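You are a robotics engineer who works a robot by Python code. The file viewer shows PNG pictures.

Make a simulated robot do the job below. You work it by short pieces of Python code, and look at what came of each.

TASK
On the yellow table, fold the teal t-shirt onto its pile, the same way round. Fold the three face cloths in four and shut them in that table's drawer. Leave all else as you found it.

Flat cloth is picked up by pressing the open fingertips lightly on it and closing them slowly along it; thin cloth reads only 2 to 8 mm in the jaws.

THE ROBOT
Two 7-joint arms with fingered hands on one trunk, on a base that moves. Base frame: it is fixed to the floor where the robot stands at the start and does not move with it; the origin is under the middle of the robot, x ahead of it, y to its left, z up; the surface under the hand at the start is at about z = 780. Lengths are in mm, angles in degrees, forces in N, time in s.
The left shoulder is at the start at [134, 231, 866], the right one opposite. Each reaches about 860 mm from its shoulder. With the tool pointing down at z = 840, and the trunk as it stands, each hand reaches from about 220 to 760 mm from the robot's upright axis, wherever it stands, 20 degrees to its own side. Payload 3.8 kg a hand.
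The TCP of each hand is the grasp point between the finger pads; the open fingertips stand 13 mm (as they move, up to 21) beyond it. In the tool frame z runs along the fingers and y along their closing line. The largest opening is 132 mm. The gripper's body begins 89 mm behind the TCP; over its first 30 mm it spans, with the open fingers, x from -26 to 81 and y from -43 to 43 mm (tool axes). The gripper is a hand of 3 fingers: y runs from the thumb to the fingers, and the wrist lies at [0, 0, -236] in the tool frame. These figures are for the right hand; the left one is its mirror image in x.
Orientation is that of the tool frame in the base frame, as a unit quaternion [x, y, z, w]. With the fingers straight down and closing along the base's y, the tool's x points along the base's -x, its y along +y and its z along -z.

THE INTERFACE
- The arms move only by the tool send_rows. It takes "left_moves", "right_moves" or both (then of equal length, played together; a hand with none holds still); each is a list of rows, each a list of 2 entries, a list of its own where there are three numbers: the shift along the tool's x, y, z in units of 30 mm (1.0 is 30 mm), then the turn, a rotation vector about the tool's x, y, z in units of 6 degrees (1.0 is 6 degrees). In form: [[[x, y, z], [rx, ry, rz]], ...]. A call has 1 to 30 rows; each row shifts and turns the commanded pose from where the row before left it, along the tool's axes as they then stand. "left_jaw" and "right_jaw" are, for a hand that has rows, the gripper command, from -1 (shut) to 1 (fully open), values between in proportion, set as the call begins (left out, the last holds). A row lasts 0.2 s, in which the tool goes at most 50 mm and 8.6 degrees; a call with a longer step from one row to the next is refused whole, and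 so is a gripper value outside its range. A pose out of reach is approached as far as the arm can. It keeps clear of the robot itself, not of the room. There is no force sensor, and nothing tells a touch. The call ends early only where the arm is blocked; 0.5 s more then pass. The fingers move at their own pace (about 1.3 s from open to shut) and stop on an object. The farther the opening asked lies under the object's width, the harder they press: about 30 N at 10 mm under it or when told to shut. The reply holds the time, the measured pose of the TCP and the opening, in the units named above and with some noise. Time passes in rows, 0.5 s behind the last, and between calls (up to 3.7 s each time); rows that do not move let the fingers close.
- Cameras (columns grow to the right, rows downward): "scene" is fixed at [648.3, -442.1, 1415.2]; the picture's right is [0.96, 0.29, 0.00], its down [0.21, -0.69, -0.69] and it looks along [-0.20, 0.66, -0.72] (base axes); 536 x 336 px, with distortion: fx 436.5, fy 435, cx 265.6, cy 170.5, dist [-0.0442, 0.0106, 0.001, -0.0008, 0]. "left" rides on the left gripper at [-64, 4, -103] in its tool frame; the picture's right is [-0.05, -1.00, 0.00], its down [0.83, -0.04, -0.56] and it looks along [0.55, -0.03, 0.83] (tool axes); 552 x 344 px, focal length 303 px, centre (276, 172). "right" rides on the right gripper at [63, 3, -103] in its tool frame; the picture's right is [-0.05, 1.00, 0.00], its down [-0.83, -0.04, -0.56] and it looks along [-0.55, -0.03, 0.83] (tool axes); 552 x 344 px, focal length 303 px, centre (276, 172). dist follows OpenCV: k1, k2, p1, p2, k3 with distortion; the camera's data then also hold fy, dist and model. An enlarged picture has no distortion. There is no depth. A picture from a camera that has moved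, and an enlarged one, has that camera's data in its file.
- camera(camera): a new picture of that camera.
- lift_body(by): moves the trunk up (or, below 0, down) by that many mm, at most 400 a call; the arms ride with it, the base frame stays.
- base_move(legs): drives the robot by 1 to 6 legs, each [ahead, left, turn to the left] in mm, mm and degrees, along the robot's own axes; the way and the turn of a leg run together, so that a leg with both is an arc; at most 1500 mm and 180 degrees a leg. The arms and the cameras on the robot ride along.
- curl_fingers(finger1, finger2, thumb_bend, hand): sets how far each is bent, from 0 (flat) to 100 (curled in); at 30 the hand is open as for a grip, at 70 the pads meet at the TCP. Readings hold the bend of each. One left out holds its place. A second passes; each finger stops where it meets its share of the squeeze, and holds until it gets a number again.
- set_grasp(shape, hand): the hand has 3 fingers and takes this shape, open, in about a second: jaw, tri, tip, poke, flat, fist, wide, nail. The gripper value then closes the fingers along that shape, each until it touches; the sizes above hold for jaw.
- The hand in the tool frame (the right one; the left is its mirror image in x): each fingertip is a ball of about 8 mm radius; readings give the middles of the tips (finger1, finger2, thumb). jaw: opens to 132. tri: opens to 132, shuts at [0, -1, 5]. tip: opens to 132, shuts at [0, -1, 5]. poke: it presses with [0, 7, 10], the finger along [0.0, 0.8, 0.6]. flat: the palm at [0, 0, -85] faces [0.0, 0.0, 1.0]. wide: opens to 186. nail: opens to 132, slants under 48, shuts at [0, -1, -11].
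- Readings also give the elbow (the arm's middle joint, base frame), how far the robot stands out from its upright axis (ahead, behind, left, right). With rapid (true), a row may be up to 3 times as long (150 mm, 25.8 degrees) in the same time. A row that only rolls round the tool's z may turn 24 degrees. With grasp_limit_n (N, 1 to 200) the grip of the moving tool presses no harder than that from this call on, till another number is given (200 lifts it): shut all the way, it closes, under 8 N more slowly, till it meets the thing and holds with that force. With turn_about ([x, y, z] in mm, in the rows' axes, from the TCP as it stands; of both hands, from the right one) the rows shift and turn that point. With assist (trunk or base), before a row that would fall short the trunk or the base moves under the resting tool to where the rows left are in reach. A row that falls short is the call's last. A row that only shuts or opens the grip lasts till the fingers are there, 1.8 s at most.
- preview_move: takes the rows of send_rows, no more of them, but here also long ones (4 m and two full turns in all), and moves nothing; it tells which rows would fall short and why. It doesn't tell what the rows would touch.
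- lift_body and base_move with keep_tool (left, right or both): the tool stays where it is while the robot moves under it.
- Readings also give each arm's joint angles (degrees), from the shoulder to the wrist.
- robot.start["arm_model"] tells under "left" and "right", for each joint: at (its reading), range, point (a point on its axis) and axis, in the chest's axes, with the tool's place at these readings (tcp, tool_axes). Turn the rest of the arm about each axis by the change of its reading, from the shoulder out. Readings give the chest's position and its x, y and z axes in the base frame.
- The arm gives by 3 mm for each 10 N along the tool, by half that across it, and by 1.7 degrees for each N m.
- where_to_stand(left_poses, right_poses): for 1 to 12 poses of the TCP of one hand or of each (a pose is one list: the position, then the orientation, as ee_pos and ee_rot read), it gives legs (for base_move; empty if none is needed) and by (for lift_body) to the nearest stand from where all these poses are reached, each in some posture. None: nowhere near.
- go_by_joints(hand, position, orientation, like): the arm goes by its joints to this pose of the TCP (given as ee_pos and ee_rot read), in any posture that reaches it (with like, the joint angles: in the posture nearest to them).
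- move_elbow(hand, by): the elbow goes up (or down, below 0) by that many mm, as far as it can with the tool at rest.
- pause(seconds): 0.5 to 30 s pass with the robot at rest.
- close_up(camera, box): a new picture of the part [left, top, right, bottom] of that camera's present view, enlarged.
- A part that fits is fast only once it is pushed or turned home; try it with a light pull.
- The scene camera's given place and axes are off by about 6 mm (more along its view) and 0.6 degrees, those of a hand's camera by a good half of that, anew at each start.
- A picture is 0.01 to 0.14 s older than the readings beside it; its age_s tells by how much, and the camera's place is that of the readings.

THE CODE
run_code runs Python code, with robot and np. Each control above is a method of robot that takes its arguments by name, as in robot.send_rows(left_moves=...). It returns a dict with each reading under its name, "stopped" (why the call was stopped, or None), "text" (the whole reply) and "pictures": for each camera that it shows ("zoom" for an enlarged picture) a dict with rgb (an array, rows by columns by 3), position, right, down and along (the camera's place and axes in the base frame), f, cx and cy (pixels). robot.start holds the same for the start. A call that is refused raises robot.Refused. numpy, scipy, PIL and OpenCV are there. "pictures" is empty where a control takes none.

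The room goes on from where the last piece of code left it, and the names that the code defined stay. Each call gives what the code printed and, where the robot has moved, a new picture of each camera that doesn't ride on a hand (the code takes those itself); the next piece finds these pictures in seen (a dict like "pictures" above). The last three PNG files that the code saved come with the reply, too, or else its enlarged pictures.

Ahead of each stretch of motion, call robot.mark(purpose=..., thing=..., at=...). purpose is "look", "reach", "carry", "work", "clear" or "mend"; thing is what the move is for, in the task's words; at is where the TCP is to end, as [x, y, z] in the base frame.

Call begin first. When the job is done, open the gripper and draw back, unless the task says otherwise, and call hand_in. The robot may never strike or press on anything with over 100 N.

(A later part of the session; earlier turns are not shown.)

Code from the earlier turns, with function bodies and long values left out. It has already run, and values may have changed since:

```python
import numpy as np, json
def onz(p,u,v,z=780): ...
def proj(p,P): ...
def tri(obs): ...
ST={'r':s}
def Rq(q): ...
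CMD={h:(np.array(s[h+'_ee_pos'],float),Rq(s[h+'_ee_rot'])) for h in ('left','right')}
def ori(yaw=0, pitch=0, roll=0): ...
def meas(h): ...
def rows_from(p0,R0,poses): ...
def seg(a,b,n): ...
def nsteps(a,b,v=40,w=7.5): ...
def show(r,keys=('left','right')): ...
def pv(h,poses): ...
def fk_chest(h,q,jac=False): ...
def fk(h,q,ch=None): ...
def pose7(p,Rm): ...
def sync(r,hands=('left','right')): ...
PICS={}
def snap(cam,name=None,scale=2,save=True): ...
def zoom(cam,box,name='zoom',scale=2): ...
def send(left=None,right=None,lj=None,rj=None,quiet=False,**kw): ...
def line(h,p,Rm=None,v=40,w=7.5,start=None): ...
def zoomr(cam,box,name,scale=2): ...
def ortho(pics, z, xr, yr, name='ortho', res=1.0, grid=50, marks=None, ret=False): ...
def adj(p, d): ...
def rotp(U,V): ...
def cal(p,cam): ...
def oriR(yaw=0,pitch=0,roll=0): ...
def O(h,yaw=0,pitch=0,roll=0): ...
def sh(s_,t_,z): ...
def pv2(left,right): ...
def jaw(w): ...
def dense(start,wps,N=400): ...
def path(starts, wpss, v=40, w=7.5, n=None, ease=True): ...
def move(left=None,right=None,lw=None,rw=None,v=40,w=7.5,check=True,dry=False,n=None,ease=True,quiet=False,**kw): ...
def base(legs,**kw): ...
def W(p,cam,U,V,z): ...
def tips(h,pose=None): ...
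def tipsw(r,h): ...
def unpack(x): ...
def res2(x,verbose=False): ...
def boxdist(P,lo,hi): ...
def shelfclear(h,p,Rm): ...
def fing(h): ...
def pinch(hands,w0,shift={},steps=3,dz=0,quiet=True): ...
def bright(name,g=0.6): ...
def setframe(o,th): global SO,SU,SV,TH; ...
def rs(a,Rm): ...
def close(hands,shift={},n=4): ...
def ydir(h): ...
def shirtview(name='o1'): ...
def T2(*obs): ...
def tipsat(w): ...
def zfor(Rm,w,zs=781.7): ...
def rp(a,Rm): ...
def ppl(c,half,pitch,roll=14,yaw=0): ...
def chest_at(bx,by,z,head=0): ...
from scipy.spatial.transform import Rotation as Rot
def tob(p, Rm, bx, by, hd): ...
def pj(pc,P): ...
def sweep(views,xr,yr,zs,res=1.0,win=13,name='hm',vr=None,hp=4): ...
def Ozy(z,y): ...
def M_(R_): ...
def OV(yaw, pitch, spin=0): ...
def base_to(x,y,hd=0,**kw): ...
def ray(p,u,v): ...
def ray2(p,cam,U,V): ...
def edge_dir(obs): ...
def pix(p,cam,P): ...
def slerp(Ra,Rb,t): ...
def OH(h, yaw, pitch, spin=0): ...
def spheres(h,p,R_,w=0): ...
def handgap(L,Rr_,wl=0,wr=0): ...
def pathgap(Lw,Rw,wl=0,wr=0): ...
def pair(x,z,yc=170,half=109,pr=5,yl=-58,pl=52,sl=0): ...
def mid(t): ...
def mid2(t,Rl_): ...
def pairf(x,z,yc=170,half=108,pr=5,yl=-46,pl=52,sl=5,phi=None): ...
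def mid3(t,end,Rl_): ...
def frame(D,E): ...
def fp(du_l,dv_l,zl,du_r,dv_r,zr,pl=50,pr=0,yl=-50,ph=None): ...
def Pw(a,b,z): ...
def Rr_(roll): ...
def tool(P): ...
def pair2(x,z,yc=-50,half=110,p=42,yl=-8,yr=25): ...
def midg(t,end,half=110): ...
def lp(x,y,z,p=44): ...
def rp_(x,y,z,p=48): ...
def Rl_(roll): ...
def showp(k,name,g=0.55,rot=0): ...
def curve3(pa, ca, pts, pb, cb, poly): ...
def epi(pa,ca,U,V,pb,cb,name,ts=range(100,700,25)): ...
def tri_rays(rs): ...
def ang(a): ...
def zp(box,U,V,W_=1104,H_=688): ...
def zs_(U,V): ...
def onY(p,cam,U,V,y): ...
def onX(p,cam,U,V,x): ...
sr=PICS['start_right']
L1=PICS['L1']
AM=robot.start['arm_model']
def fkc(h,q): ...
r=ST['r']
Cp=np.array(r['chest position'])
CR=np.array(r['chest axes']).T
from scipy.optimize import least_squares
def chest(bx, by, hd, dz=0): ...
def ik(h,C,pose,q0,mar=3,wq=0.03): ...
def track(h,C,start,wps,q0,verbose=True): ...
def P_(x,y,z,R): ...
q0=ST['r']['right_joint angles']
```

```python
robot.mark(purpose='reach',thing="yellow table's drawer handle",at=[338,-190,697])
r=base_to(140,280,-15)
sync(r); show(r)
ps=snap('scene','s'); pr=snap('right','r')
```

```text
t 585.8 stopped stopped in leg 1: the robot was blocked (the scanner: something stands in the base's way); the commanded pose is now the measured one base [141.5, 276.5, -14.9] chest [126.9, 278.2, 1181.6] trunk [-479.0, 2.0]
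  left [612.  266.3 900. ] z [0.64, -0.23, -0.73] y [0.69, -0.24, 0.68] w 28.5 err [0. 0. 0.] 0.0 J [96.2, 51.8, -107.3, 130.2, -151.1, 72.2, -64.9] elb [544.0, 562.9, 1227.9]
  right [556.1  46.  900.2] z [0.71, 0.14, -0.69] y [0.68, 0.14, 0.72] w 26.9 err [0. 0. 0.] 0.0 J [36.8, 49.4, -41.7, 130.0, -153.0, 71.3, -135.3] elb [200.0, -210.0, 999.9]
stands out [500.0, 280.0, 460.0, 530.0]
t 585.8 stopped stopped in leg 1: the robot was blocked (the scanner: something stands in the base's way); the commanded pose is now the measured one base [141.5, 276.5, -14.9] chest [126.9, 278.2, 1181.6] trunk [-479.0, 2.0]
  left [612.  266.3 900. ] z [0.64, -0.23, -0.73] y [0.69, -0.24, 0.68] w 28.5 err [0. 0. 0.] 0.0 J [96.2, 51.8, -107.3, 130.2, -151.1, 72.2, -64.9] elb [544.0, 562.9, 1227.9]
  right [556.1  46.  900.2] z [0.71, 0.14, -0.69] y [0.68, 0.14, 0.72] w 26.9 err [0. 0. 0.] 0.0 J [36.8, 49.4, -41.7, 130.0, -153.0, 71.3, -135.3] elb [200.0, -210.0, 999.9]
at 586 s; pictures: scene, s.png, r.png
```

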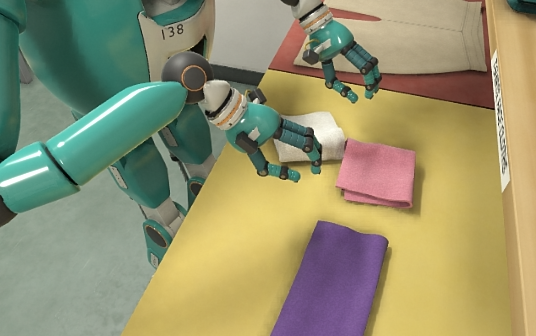

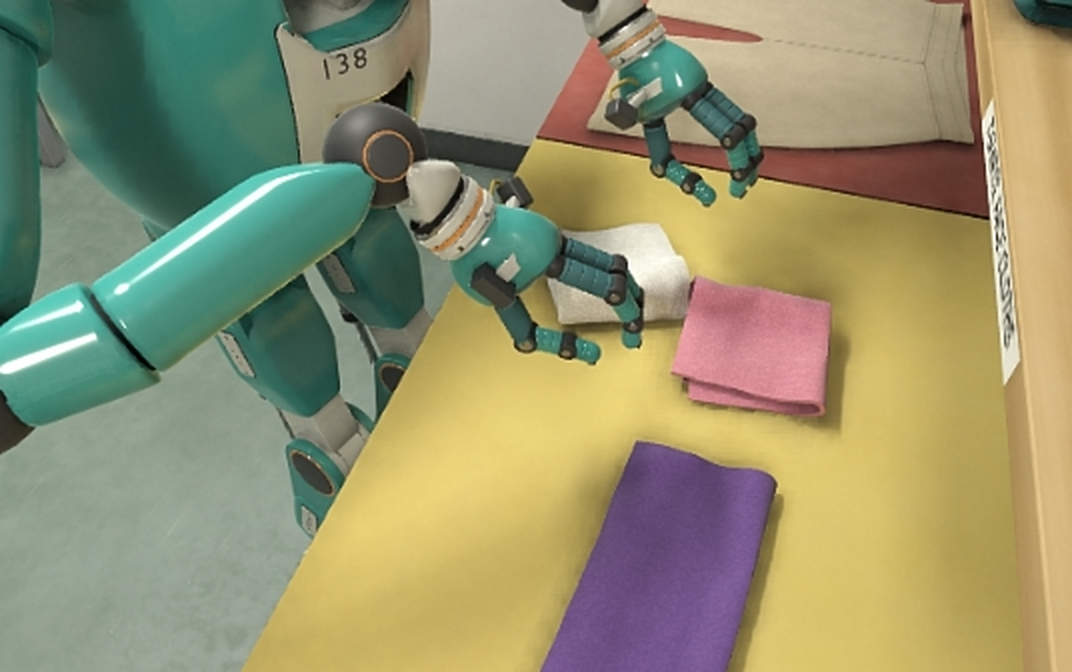

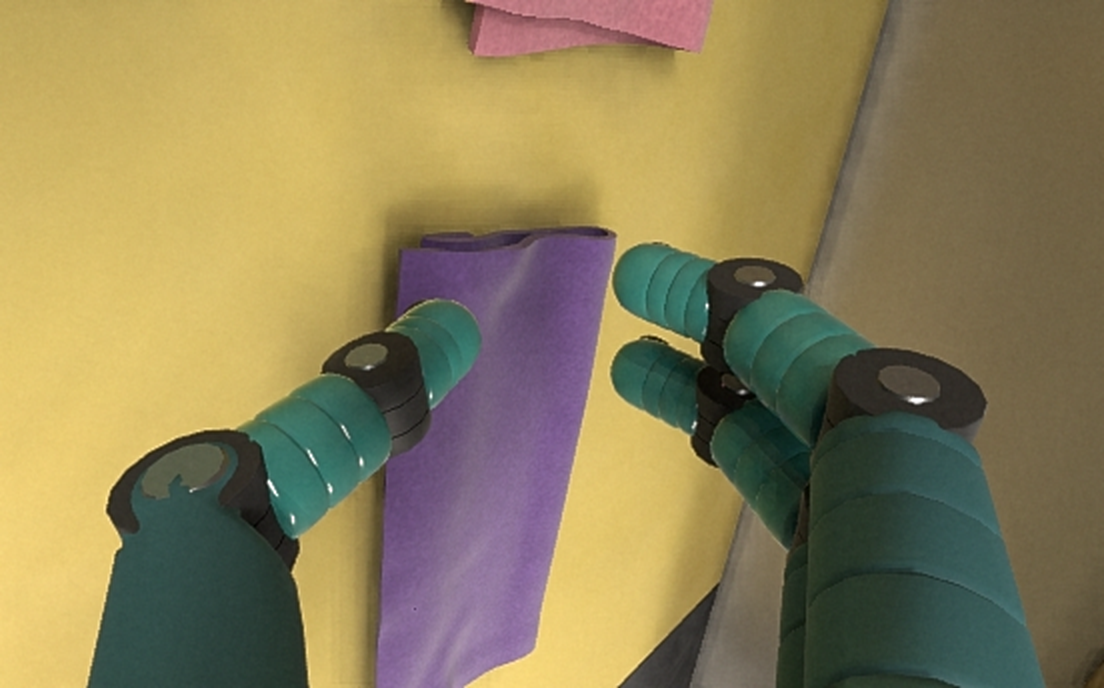

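```python
zr=zoom('right',[185,85,325,172],'zr'); bright('zr',0.7)
z2=zoom('right',[215,0,375,60],'z2'); bright('z2',0.8)
```

```text
at 586 s; pictures: zr.png, z2.png
```

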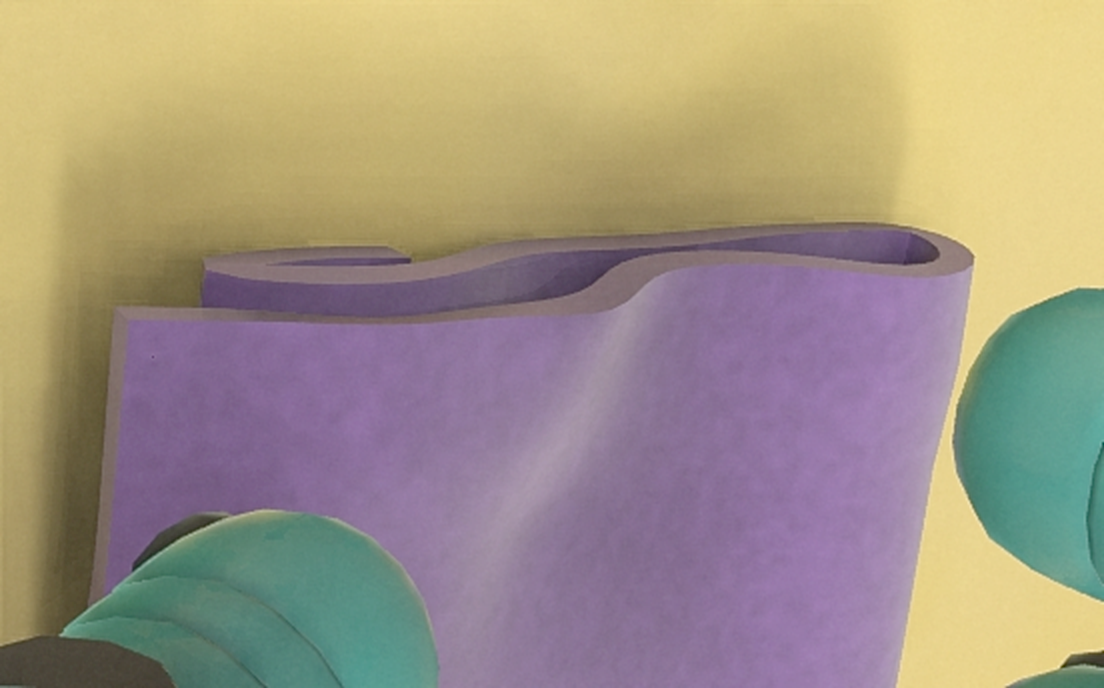

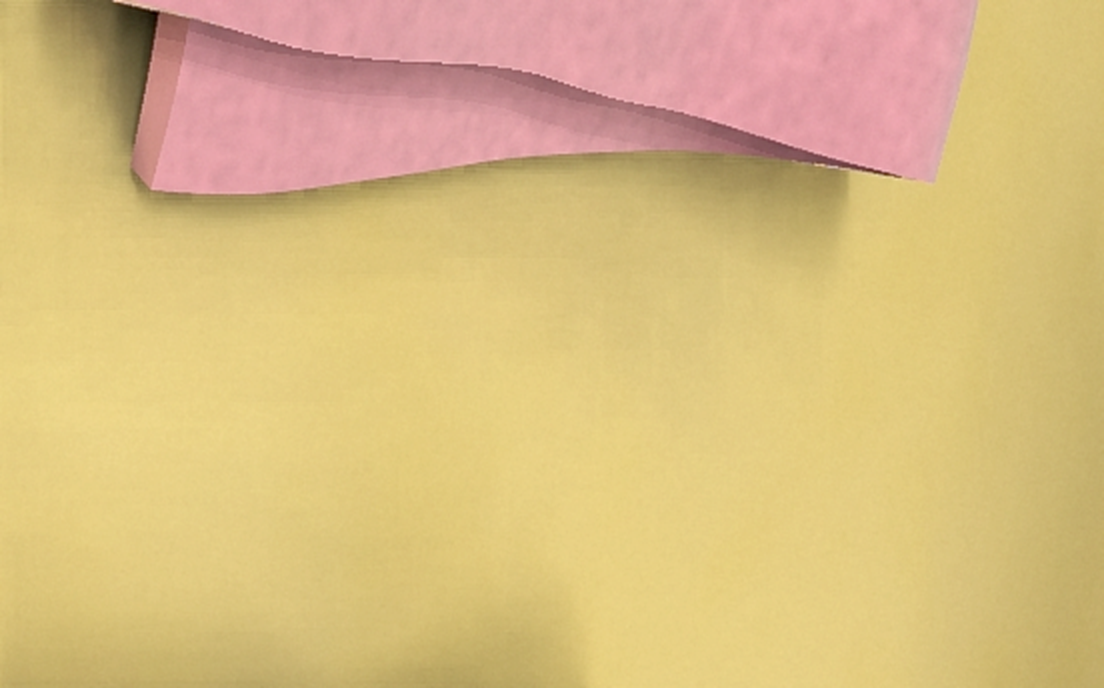

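```python
Rh=OH('right',-6,52,0)
Lp=[P_(600,400,940,OH('left',-15,45,0)),P_(560,520,980,OH('left',-10,48,0)),P_(560,520,980,OH('left',-10,48,0))]
Rp=[P_(400,-130,900,OH('right',2,48,0)),P_(290,-186,830,Rh),P_(262,-184,760,Rh)]
move(left=Lp,right=Rp,v=40,dry=True)
move(right=Rp+[P_(338,-190,697,Rh),P_(200,-190,697,Rh),P_(60,-190,697,Rh)],v=50,dry=True)
Rh2=OH('right',-15,52,0)
move(right=Rp+[P_(338,-190,697,Rh2),P_(200,-190,697,Rh2),P_(20,-190,697,Rh2)],v=50,dry=True)
```

```text
PREVIEW 13 rows: left hand would fall short: row 7, 8, 9, 10, 11 (row 7: joint 4, 5 at its end (1 is at the shoulder); short by 34.0 mm and 1.0 degrees; the last pose is in reach with the trunk moved by -300.0 mm; with assist the robot looks for a place from which the rows are in reach)
PREVIEW 18 rows: every row is in reach
PREVIEW 19 rows: every row is in reach
at 586 s; pictures: scene
```

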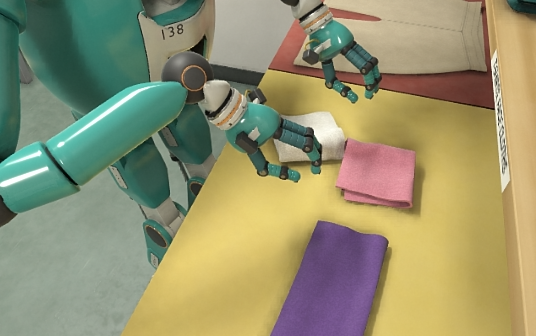

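```python
Rh=OH('right',-10,52,0)
Lp=[P_(630,400,903,OH('left',-20,44,0)),P_(640,490,905,OH('left',-20,44,0)),P_(644,525,905,OH('left',-20,44,0))]
Rp=[P_(400,-125,900,OH('right',0,48,0)),P_(288,-178,835,Rh),P_(258,-177,762,Rh)]
r=move(left=Lp,right=Rp,v=38,rw=45)
pr=snap('right','r'); PICS['hdl0']=pr; ps=snap('scene','s')
```

```text
t 589.0 stopped None base [141.5, 276.5, -14.9] chest [126.9, 278.3, 1181.6] trunk [-479.0, 2.0]
  left [644.5 525.4 905.8] z [0.66, -0.24, -0.72] y [0.67, -0.25, 0.7] w 28.5 err [0.5 0.4 0.8] 0.3 J [72.2, 102.8, -99.2, 134.1, -164.8, 35.4, -89.4] elb [365.0, 783.9, 1257.0]
  right [ 257.1 -176.2  761.1] z [0.77, -0.14, -0.62] y [0.61, -0.1, 0.79] w 44.5 err [-0.9  0.8 -0.9] 0.2 J [-47.0, 45.9, 2.1, 125.4, -162.4, 13.8, -157.3] elb [-183.0, -107.9, 1055.1]
at 589 s; pictures: scene, r.png, s.png
```

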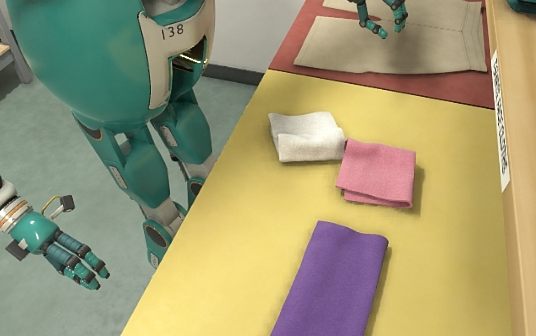

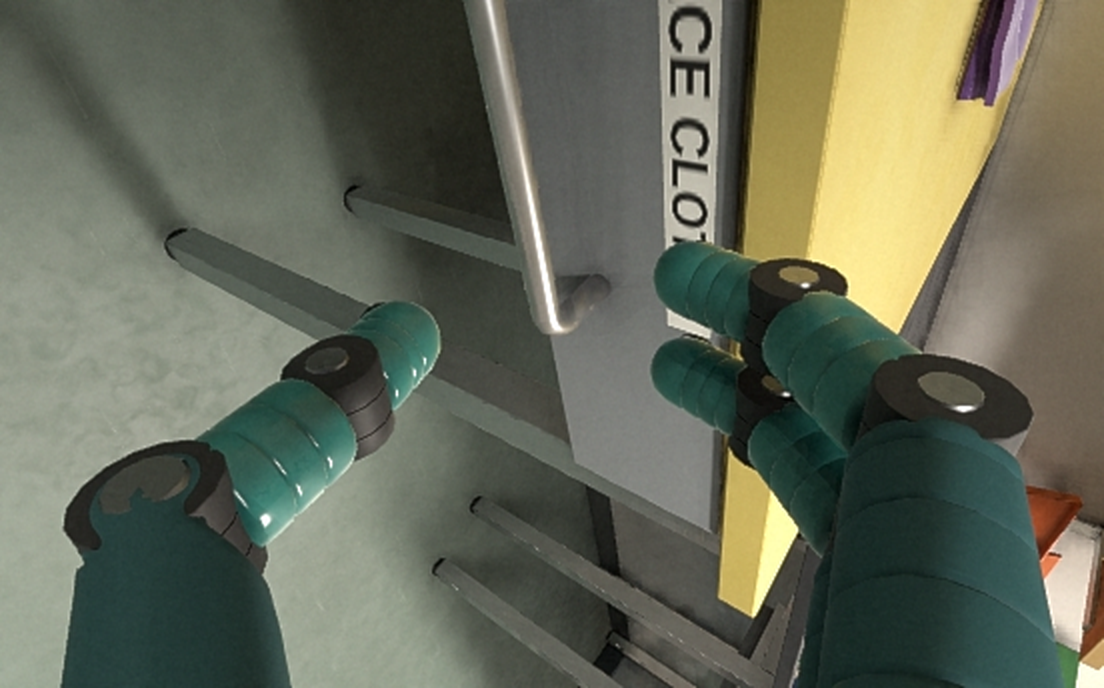

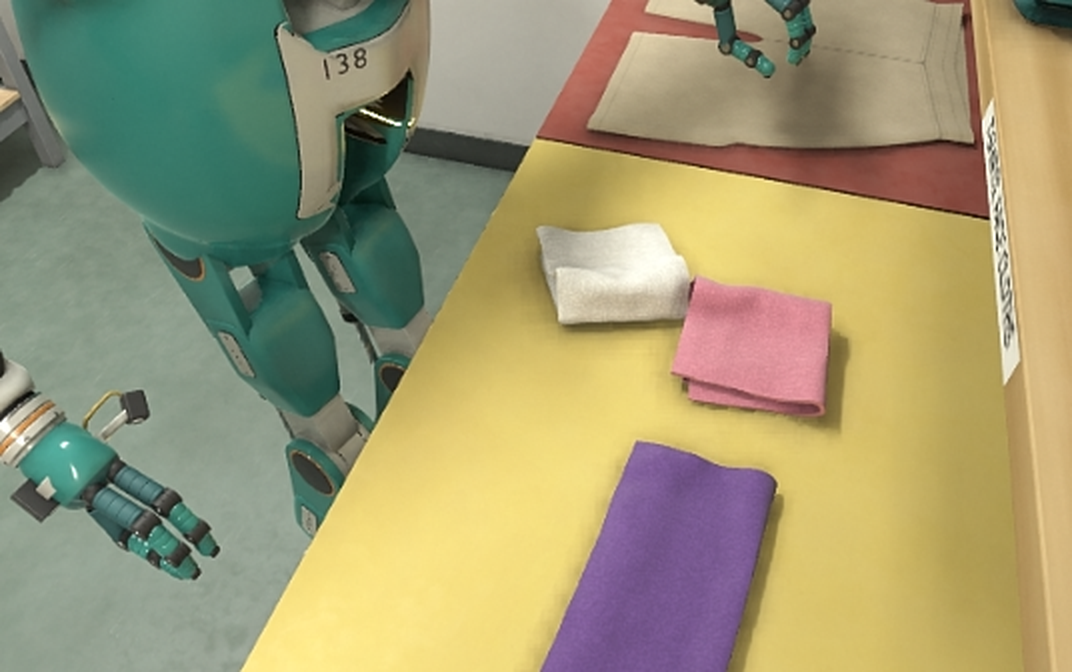

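```python
print('root',T2((sr,'right',391,41),(pr,'right',597,288)))
print('corner',T2((L1,'left',1024,151),(pr,'right',556,322)))
print('front lower right corner',T2((sr,'right',140,45),(pr,'right',575,461)))
print('front upper right',T2((sr,'right',55,62),(pr,'right',712,531)))
# bar: intersection of the planes seen from two cameras
def plane(p,cam,a,b):
    o,d0=ray2(p,cam,*a); o,d1=ray2(p,cam,*b); n=np.cross(d0,d1); n/=np.linalg.norm(n); return n,n@o
n1,c1=plane(pr,'right',(487,5),(548,300)); n2,c2=plane(L1,'left',(895,145),(1015,152))
for y in (-140,-190,-240):
    s=np.linalg.solve([[n1[0],n1[2]],[n2[0],n2[2]]],[c1-n1[1]*y,c2-n2[1]*y]); print('bar',y,np.round(s,1))
print('table edge top', [np.round(W(pr,'right',U,V,780)) for U,V in [(848,5),(810,255),(753,615)]])
for x in (362,367,372):
    print(x,'table under',np.round(onX(pr,'right',758,5,x)),'front top',np.round(onX(pr,'right',748,5,x)),'front bottom',np.round(onX(pr,'right',466,5,x)),np.round(onX(pr,'right',575,461,x)),np.round(onX(pr,'right',712,531,x)),'root',np.round(onX(pr,'right',597,288,x)))
zr=zoom('right',[460,0,552,70],'zr')
```

```text
root (array([ 364.8, -260.9,  690.5]), [0.2826962669419896, 0.28269626694202943])
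corner (array([ 327.1, -251.5,  697.3]), [1.2118709976004154, 1.211870997600349])
front lower right corner (array([ 361.9, -402.2,  658.9]), [2.959402299395442, 2.9594022993955162])
front upper right (array([ 352.9, -379.3,  756.7]), [6.88408666905826, 6.884086669058145])
bar -140 [324.9 695.6]
bar -190 [325.1 696.2]
bar -240 [325.2 696.7]
table edge top [array([ 370., -144.,  780.]), array([ 370., -221.,  780.]), array([ 366., -487.,  780.])]
362 table under [ 362. -142.  759.] front top [ 362. -142.  756.] front bottom [ 362. -143.  649.] [ 362. -408.  657.] [ 362. -409.  752.] root [ 362. -258.  693.]
367 table under [ 367. -143.  757.] front top [ 367. -143.  754.] front bottom [ 367. -144.  644.] [ 367. -417.  653.] [ 367. -418.  750.] root [ 367. -263.  689.]
372 table under [ 372. -145.  755.] front top [ 372. -145.  752.] front bottom [ 372. -146.  639.] [ 372. -426.  648.] [ 372. -427.  748.] root [ 372. -267.  685.]
at 589 s; pictures: zr.png
```

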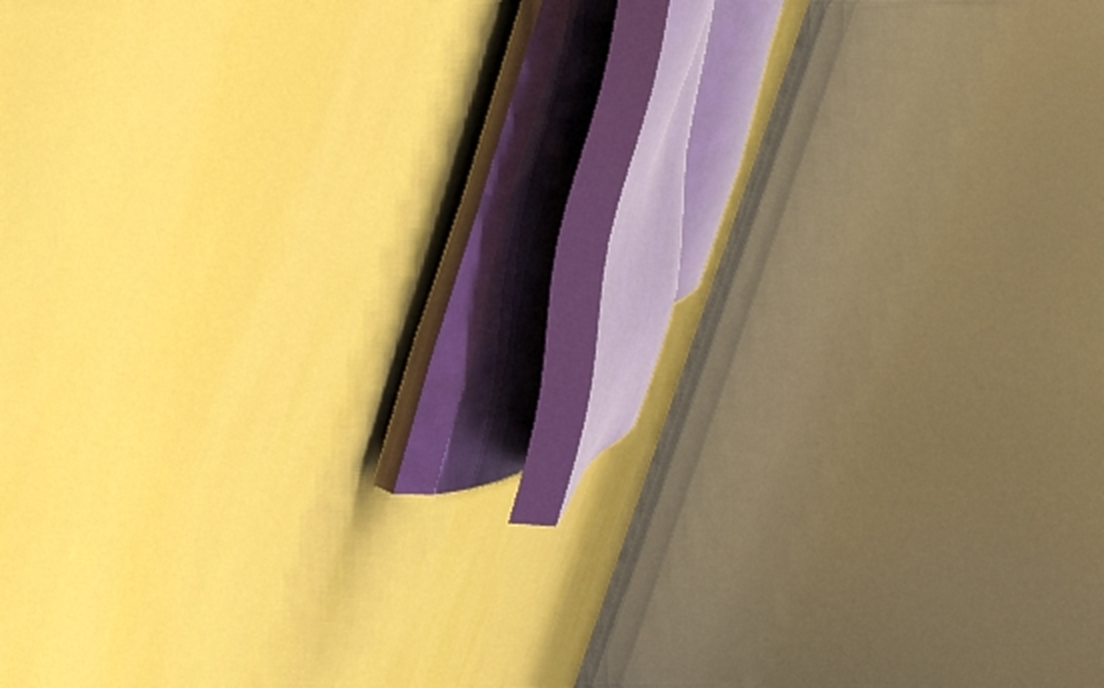

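```python
robot.mark(purpose='reach',thing="yellow table's drawer handle",at=[332,-190,690])
zt=Rh.as_matrix()[:,2]; G=np.array([328,-189,693.])+6*zt
r=move(right=[(G,Rh)],v=22,rw=36)
pr=snap('right','r'); PICS['hdl1']=pr
```

```text
t 590.8 stopped None base [141.5, 276.5, -14.9] chest [126.9, 278.2, 1181.6] trunk [-479.0, 2.0]
  right [ 332.4 -188.8  689.3] z [0.77, -0.13, -0.62] y [0.61, -0.11, 0.79] w 35.1 err [-0.3  1.  -0. ] 0.3 J [-27.4, 42.1, -7.5, 109.5, -163.8, 15.7, -158.8] elb [-112.0, -123.1, 976.0]
at 591 s; pictures: scene, r.png
```

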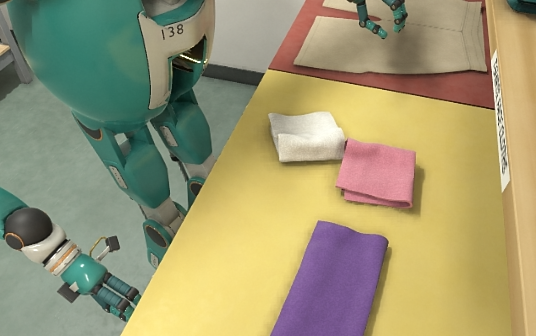

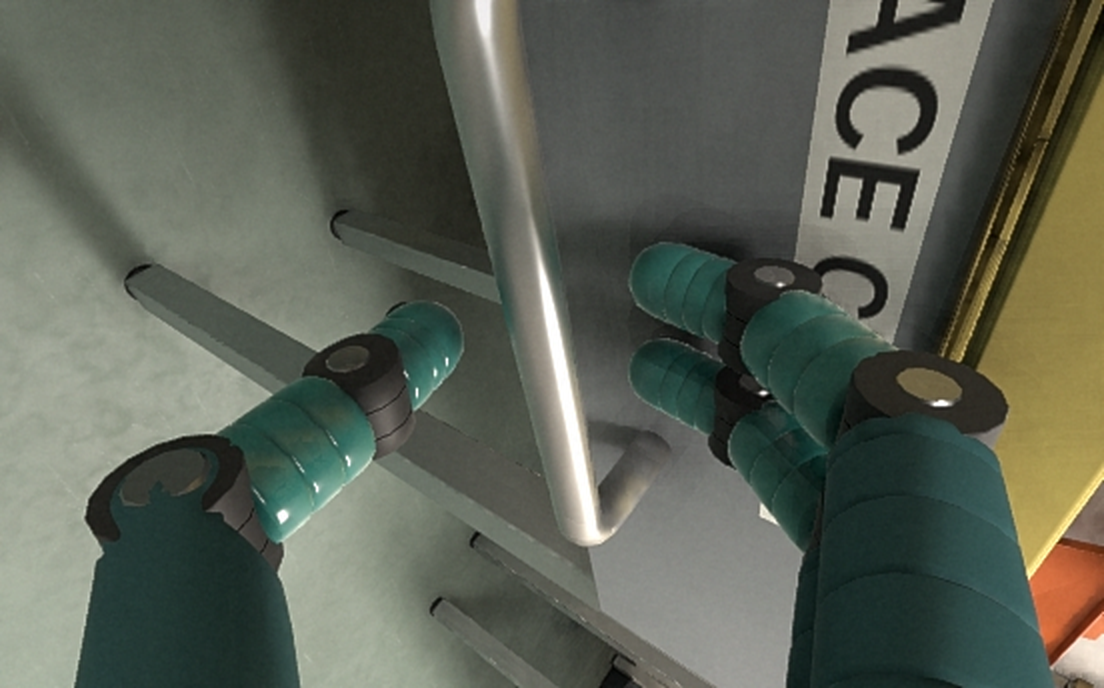

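```python
h0=PICS['hdl0']; p0,R0=meas('right')
for a,b in (((597,288),(652,452)),((556,324),(586,532))):
    P,e=T2((h0,'right',*a),(pr,'right',*b)); print(np.round(P,1),np.round(e,1))
n3,c3=plane(pr,'right',(476,10),(575,490))
for z in (688,692,696):
    y=-189; x=(c3-n3[1]*y-n3[2]*z)/n3[0]; print(z,round(x,1),np.round(R0.inv().apply(np.array([x,y,z])-p0),1), round((c1-n1[1]*y-n1[2]*z)/n1[0],1))
# bar along y: use the two ends of the visible line
o,d0=ray2(pr,'right',476,10); o,d1=ray2(pr,'right',575,490); print(o,d0,d1)
```

```text
[ 359.9 -256.1  694.3] [0.1 0.1]
[ 325.7 -250.9  695.9] [1.5 1.5]
688 331.0 [-0.4 -1.8 -0.2] 333.4
692 327.1 [-1.1 -1.1 -5.8] 329.3
696 323.1 [ -1.8  -0.4 -11.3] 325.2
[ 262.1 -107.9  757.7] [ 0.7 -0.2 -0.7] [ 0.4 -0.8 -0.4]
at 591 s; pictures: none, as the robot has not moved
```

```python
close(['right'],{'right':[-1.5,0,1.5]},n=5)
robot.mark(purpose='work',thing="yellow table's drawer",at=[110,-190,691])
G=CMD['right'][0].copy()
r=send(right=[(G+[-d,0,0],Rh) for d in (3,8,16,28,42,58,76,96,116,136,156,174,190,200)])
pr=snap('right','r'); ps=snap('scene','s')
```

```text
t 592.3 stopped None base [141.5, 276.5, -14.9] chest [126.9, 278.2, 1181.6] trunk [-479.0, 2.0]
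  right [ 331.  -189.2  690.9] z [0.77, -0.13, -0.62] y [0.61, -0.11, 0.79] w 5.1 err [-0.2  0.6  0.1] 0.3 J [-27.8, 42.3, -7.3, 109.8, -163.8, 15.7, -158.7] elb [-113.9, -124.1, 977.9]
right ([[11.6, 9.3, 6.5], [-11.4, 14.1, 5.9], [0.1, -13.1, 4.8]], [69.0, 67.0, 68.0])
t 595.6 stopped None base [141.5, 276.5, -14.9] chest [126.6, 277.6, 1181.9] trunk [-479.0, 2.0]
  right [ 131.2 -187.6  684.8] z [0.77, -0.13, -0.62] y [0.61, -0.11, 0.78] w 1.2 err [ 0.   2.2 -6. ] 0.6 J [-53.9, 45.7, -4.9, 104.4, -161.5, -14.4, -162.7] elb [-204.2, -91.0, 1081.0]
at 596 s; pictures: scene, r.png, s.png
```

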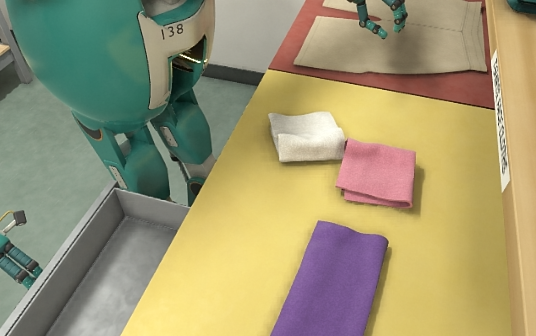

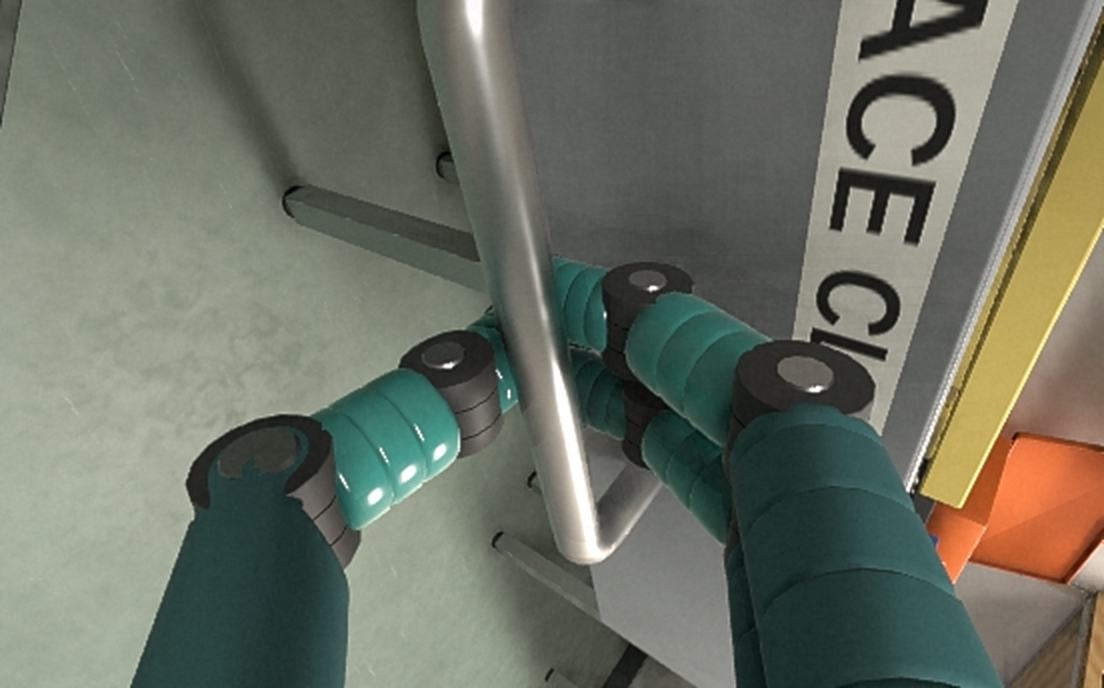

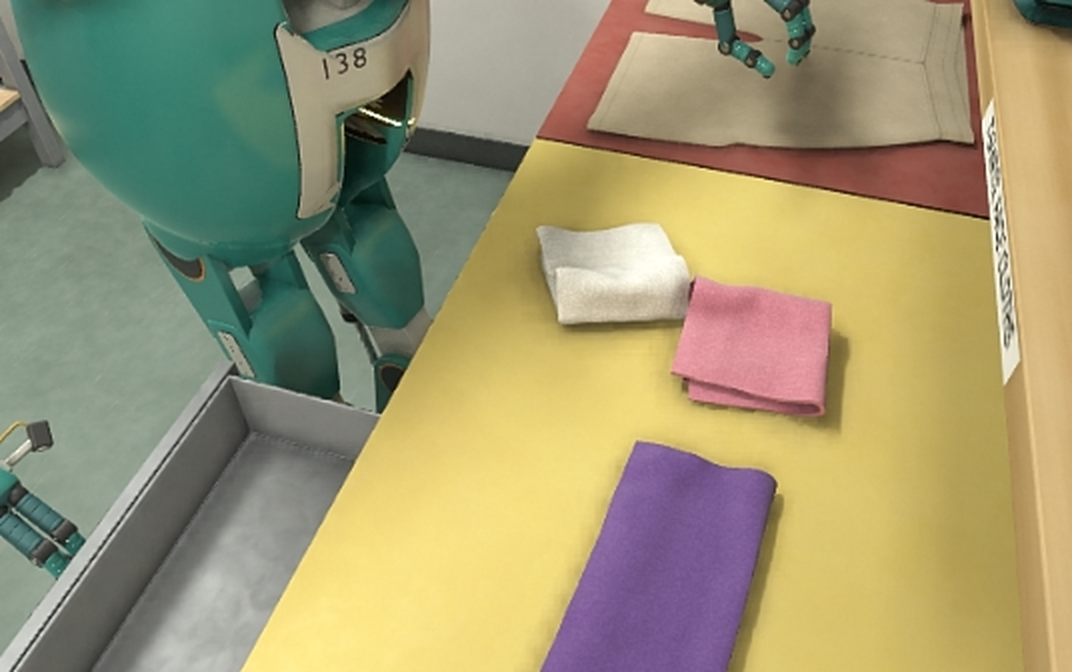

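```python
robot.mark(purpose='work',thing="yellow table's drawer",at=[71,-188,684])
G2=CMD['right'][0].copy()
r=send(right=[(G2+[-d,2*min(1,d/10),-5*min(1,d/10)-0.03*d],Rh) for d in (5,13,22,31,40,49,56,60)],rj=-1,grasp_limit_n=15)
pr=snap('right','r'); ps=snap('scene','s')
```

```text
t 597.5 stopped None base [141.5, 276.5, -14.9] chest [126.9, 278.3, 1181.9] trunk [-479.0, 2.0]
  right [  72.4 -186.8  683. ] z [0.78, -0.14, -0.62] y [0.61, -0.11, 0.79] w 0.0 err [ 1.2  1.  -1. ] 0.1 J [-58.3, 45.6, -5.8, 98.3, -162.4, -25.1, -162.6] elb [-215.1, -82.1, 1098.9]
at 597 s; pictures: scene, r.png, s.png
```

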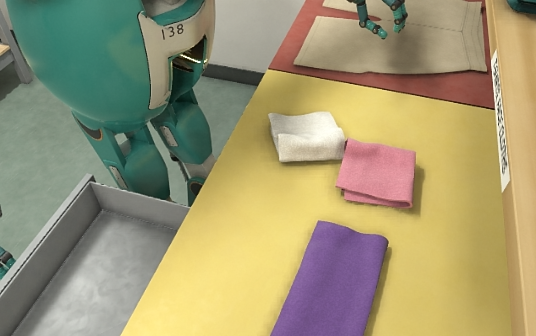

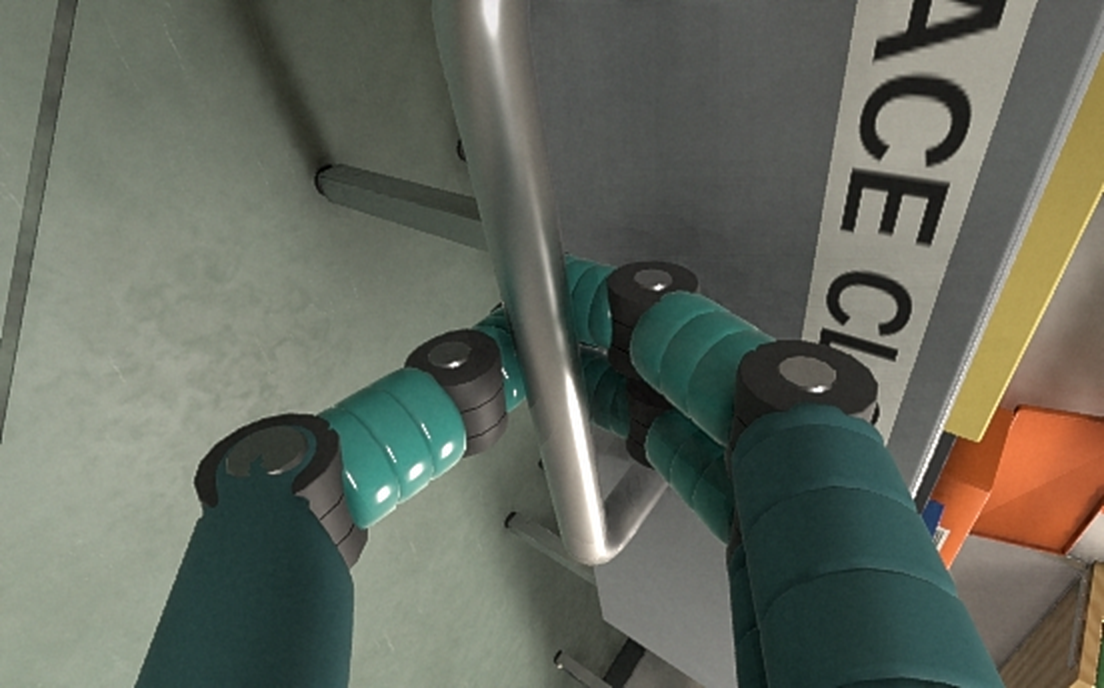

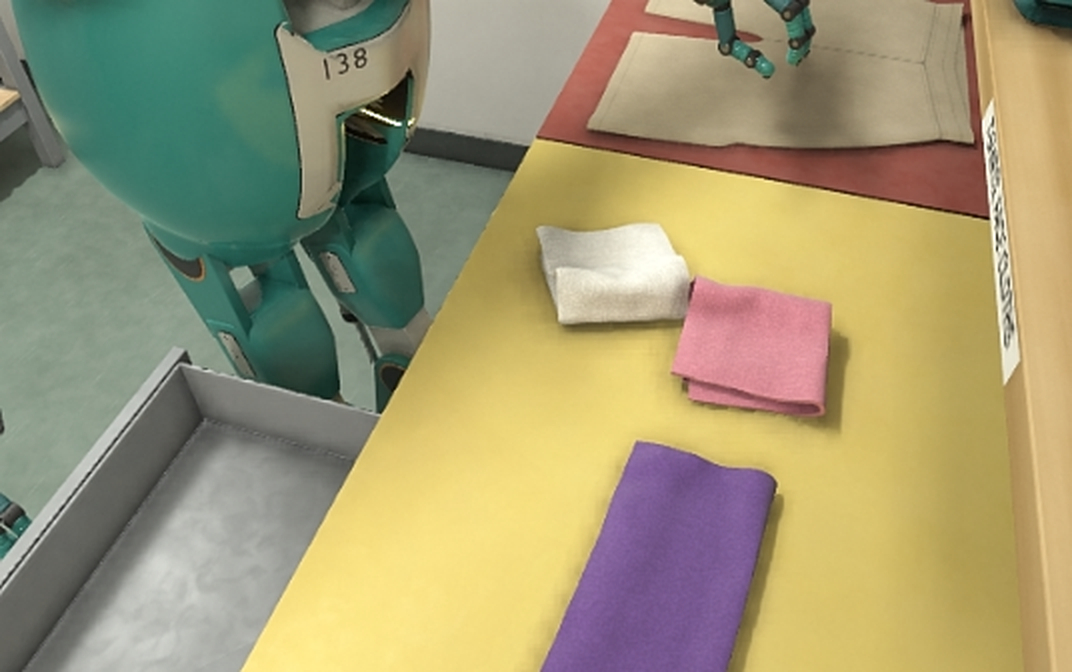

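```python
zs=zoom('scene',[70,160,200,242],'zs')
print('panel top',np.round(W(ps,'scene',172,346,752)),np.round(W(ps,'scene',184,348,752)))
for z in (735,740,745,750):
    A=W(ps,'scene',181,364,z); B=W(ps,'scene',380,414,z)
    o,d=ray2(ps,'scene',207,419); t=((A-o)[:2]@d[:2])/(d[:2]@d[:2]); F=o+d*t
    print(z,np.round(A),np.round(B),'floor corner',np.round(F),np.round(W(ps,'scene',355,459,F[2])),np.round(W(ps,'scene',42,668,F[2])))
```

```text
panel top [ 96.  37. 752.] [110.  38. 752.]
735 [106.  30. 735.] [336.  29. 735.] floor corner [107.  31. 640.] [293.  30. 640.] [ 117. -271.  640.]
740 [110.  26. 740.] [338.  26. 740.] floor corner [111.  27. 646.] [295.  26. 646.] [ 120. -272.  646.]
745 [114.  23. 745.] [340.  22. 745.] floor corner [115.  24. 651.] [298.  23. 651.] [ 124. -273.  651.]
750 [118.  19. 750.] [343.  19. 750.] floor corner [119.  20. 657.] [300.  19. 657.] [ 128. -275.  657.]
at 597 s; pictures: zs.png
```

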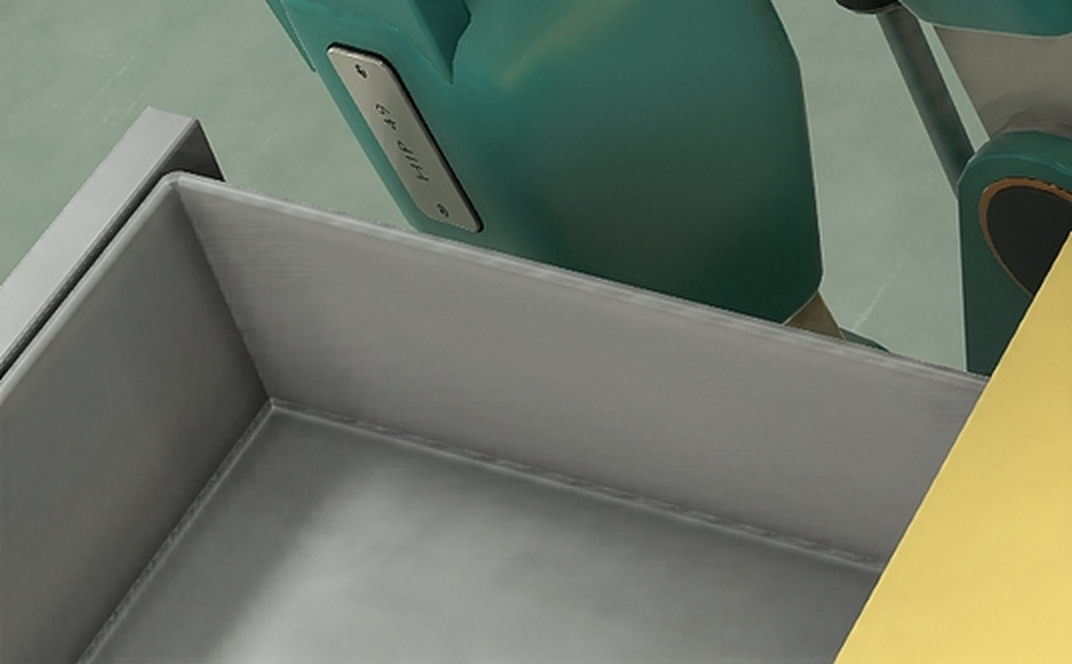

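```python
robot.mark(purpose='work',thing="yellow table's drawer",at=[31,-187,682])
G2=CMD['right'][0].copy()
W_=[(G2+[-d,0.02*d,-0.045*d],Rh) for d in (5,13,22,30,36,40)]
print(pv2(None,W_))
r=send(right=W_)
pr=snap('right','r'); ps=snap('scene','s')
```

```text
every row is in reach
t 599.0 stopped None base [141.5, 276.5, -14.9] chest [127.8, 277.9, 1180.9] trunk [-479.0, 2.0]
  right [  32.7 -186.2  681.6] z [0.78, -0.14, -0.61] y [0.6, -0.11, 0.79] w 0.0 err [ 1.5  0.8 -0.6] 0.2 J [-59.8, 47.6, -9.0, 93.1, -158.1, -33.3, -166.1] elb [-214.8, -87.1, 1111.0]
at 599 s; pictures: scene, r.png, s.png
```

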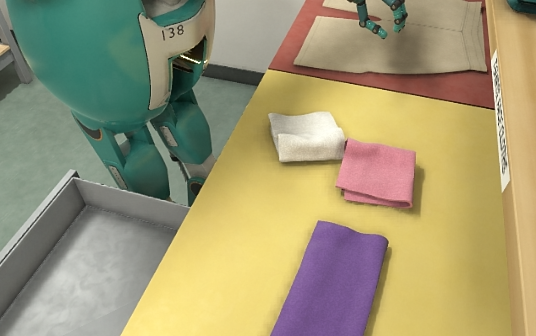

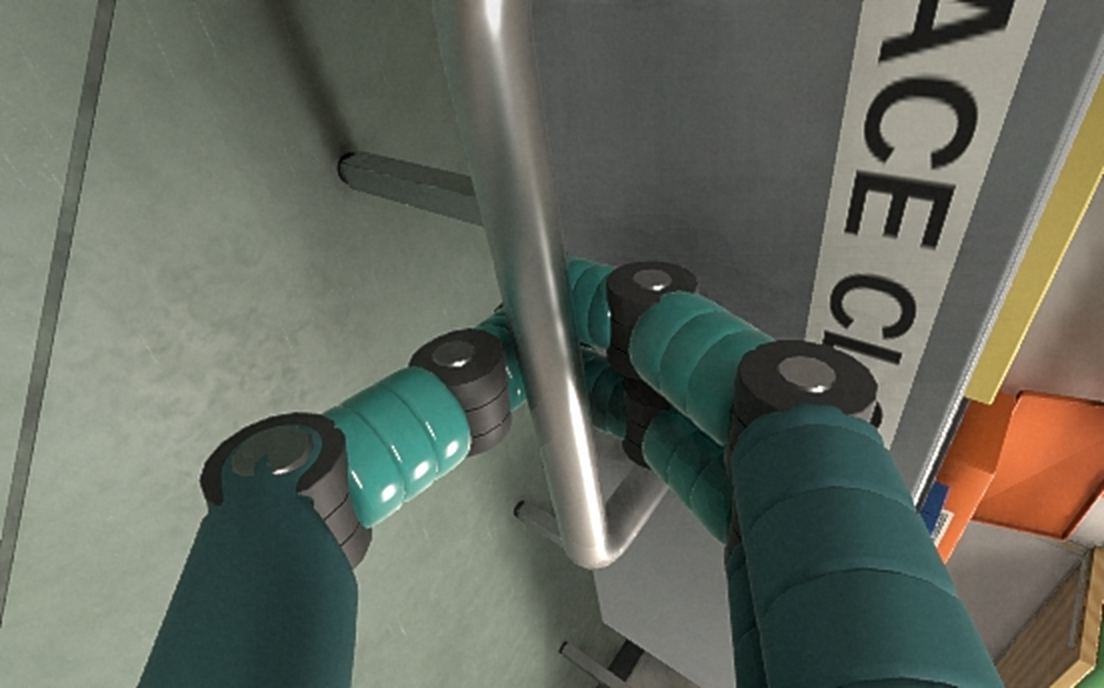

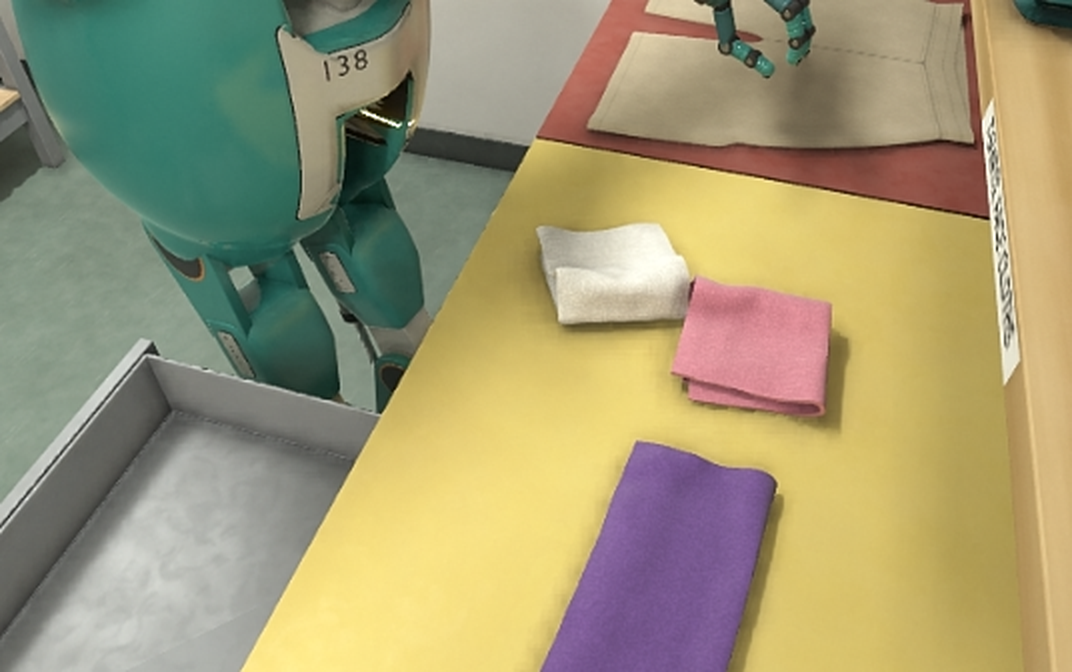

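```python
zt=Rh.as_matrix()[:,2]; G3=CMD['right'][0].copy()
Vp=O('right',-4,0,0)
Rp=[(G3-22*zt,Rh),P_(14,-184,745,OH('right',-16,42,0)),P_(50,-182,815,OH('right',-35,28,0)),P_(230,-175,870,OH('right',-65,12,0)),P_(480,-150,880,O('right',4,0,0)),P_(632,-119,865,Vp),P_(646,-117,835,Vp)]
move(right=Rp,v=45,dry=True)
move(right=Rp+[P_(646,-117,798,Vp),P_(646,-117,940,Vp)],v=50,dry=True)
print(np.round(Vp.as_matrix(),2))
```

```text
PREVIEW 21 rows: right hand would fall short: row 2, 3, 4, 5, 6, 7, 8, 9, 10, 11, 12, 13, 14, 15, 16, 17, 18 (row 2: joint 1, 7 at its end (1 is at the shoulder); short by 19.0 mm and 4.0 degrees; another posture of the arm reaches the last pose; with assist the robot looks for a place from which the rows are in reach)
PREVIEW 24 rows: right hand would fall short: row 2, 3, 4, 5, 6, 7, 8, 9, 10, 11, 12, 13, 14, 15, 16, 17, 18, 22, 23, 24 (row 2: joint 1, 7 at its end (1 is at the shoulder); short by 20.0 mm and 4.0 degrees; another posture of the arm reaches the last pose; with assist the robot looks for a place from which the rows are in reach)
[[ 1.  -0.1  0. ]
 [-0.1 -1.  -0. ]
 [ 0.   0.  -1. ]]
at 599 s; pictures: scene
```

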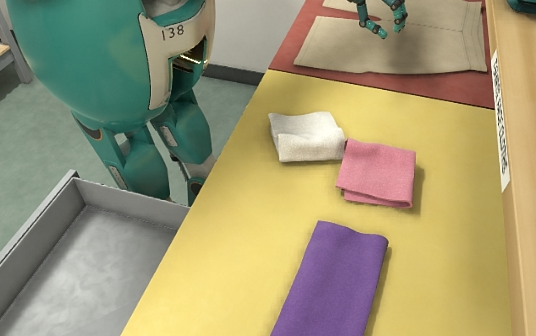

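```python
c1_=[(G3-20*zt+[0,-4,0],OH('right',-20,50,0)),P_(8,-215,725,OH('right',-34,42,0)),P_(15,-270,785,OH('right',-55,28,0)),P_(120,-320,830,OH('right',-75,14,0)),P_(320,-290,865,O('right',0,0,0)),P_(500,-190,880,Vp),P_(632,-122,865,Vp),P_(646,-117,835,Vp)]
move(right=c1_,v=45,dry=True)
c2_=[(G3-20*zt+[0,-8,0],OH('right',-22,48,0)),P_(8,-230,715,OH('right',-40,38,0)),P_(10,-300,775,OH('right',-65,22,0)),P_(120,-340,820,OH('right',-85,8,0)),P_(320,-300,860,O('right',0,0,0)),P_(500,-190,880,Vp),P_(632,-122,865,Vp),P_(646,-117,835,Vp)]
move(right=c2_,v=45,dry=True)
C=(np.array(ST['r']['chest position']),np.array(ST['r']['chest axes']).T)
track('right',C,CMD['right'],[(str(i),w_) for i,w_ in enumerate(c2_)],ST['r']['right_joint angles'])
```

```text
PREVIEW 25 rows: right hand would fall short: row 3, 4, 5, 6, 7, 8, 9, 10, 11, 12, 13, 14, 15, 16, 17, 20, 21, 22, 23, 24 (row 3: joint 1, 7 at its end (1 is at the shoulder); short by 13.0 mm and 6.0 degrees; another posture of the arm reaches the last pose; with assist the robot looks for a place from which the rows are in reach)
PREVIEW 27 rows: right hand would fall short: row 3, 4, 5, 6, 7, 8, 9, 10, 11, 12, 13, 14, 15, 16, 17, 18, 19, 22, 23, 24, 25, 26 (row 3: joint 1, 7 at its end (1 is at the shoulder); short by 6.0 mm and 4.0 degrees; another posture of the arm reaches the last pose; with assist the robot looks for a place from which the rows are in reach)
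  0          err   14 max   14 [ -63   44   -6   97 -149  -27 -169] elb [-226  -64 1117]
  1          err   26 max   30 [ -63   23   16  116 -148   18 -169] elb [-234   36 1079]
  2          err    0 max    1 [ -59   30   37  124 -133   57 -151] elb [-229  -16 1080]
  3          err    0 max    0 [ -37   51   39  117 -122   89 -119] elb [-143 -160 1053]
  4          err    0 max    0 [   4   62   14  106 -116  106  -96] elb [  34 -245 1028]
  5          err    0 max    0 [  41   49  -14   94 -123  112  -75] elb [ 218 -218 1020]
  6          err    0 max    0 [  61   33  -25   64 -132  104  -78] elb [ 338 -139 1048]
  7          err    0 max    0 [  63   30  -27   56 -134   99  -81] elb [ 348 -124 1046]
at 599 s; pictures: scene
```

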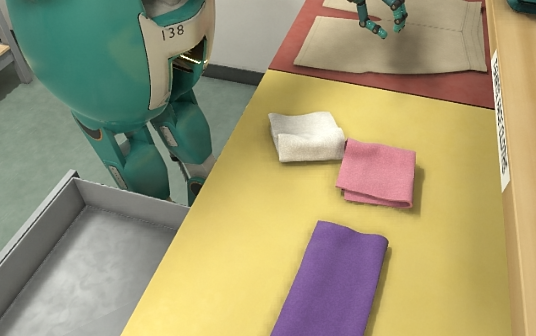

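```python
def cand(y1,y2,y3):
    return [(G3-20*zt,OH('right',-8,50,10)),P_(8,y1,725,OH('right',0,42,32)),P_(15,y2,785,OH('right',10,28,62)),P_(120,y3,830,OH('right',15,15,88)),P_(320,-260,868,OH('right',15,6,104)),P_(500,-180,880,Vp),P_(632,-122,865,Vp),P_(646,-117,835,Vp)]
for ys in ((-195,-220,-260),(-205,-260,-300)):
    c1_=cand(*ys); move(right=c1_,v=45,w=8,dry=True)
track('right',C,CMD['right'],[(str(i),w_) for i,w_ in enumerate(c1_)],ST['r']['right_joint angles'])
```

```text
PREVIEW 24 rows: right hand would fall short: row 15, 16, 17, 18, 19, 20, 21, 22, 23 (row 15: joint 2, 5 at its end (1 is at the shoulder); short by 40.0 mm and 4.0 degrees; another posture of the arm reaches the last pose; with assist the robot looks for a place from which the rows are in reach)
PREVIEW 25 rows: right hand would fall short: row 15, 16, 17, 18, 19, 20, 21, 22, 23, 24 (row 15: joint 2, 5 at its end (1 is at the shoulder); short by 9.0 mm and 1.0 degrees; another posture of the arm reaches the last pose; with assist the robot looks for a place from which the rows are in reach)
  0          err    0 max    0 [ -63   52  -11   95 -154  -35 -159] elb [-213 -103 1136]
  1          err    0 max    0 [ -63   79  -27  101 -124  -42 -155] elb [-135 -206 1199]
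  2          err    0 max    0 [ -63  113  -40  108 -107  -49 -126] elb [  21 -265 1269]
  3          err    0 max    0 [-58 144 -40 115 -99 -43 -86] elb [ 184 -230 1317]
  4          err   27 max   27 [ -36  144  -17  116 -161  -12    9] elb [ 173 -204 1369]
  5          err  103 max  103 [ -52  144   14  109 -161   -6   24] elb [ 205 -212 1333]
  6          err  127 max  137 [-63 144  50  99 -70  33 -64] elb [ 223 -213 1310]
  7          err  152 max  152 [-63 144  47 100 -72  29 -63] elb [ 222 -214 1309]
at 599 s; pictures: scene
```

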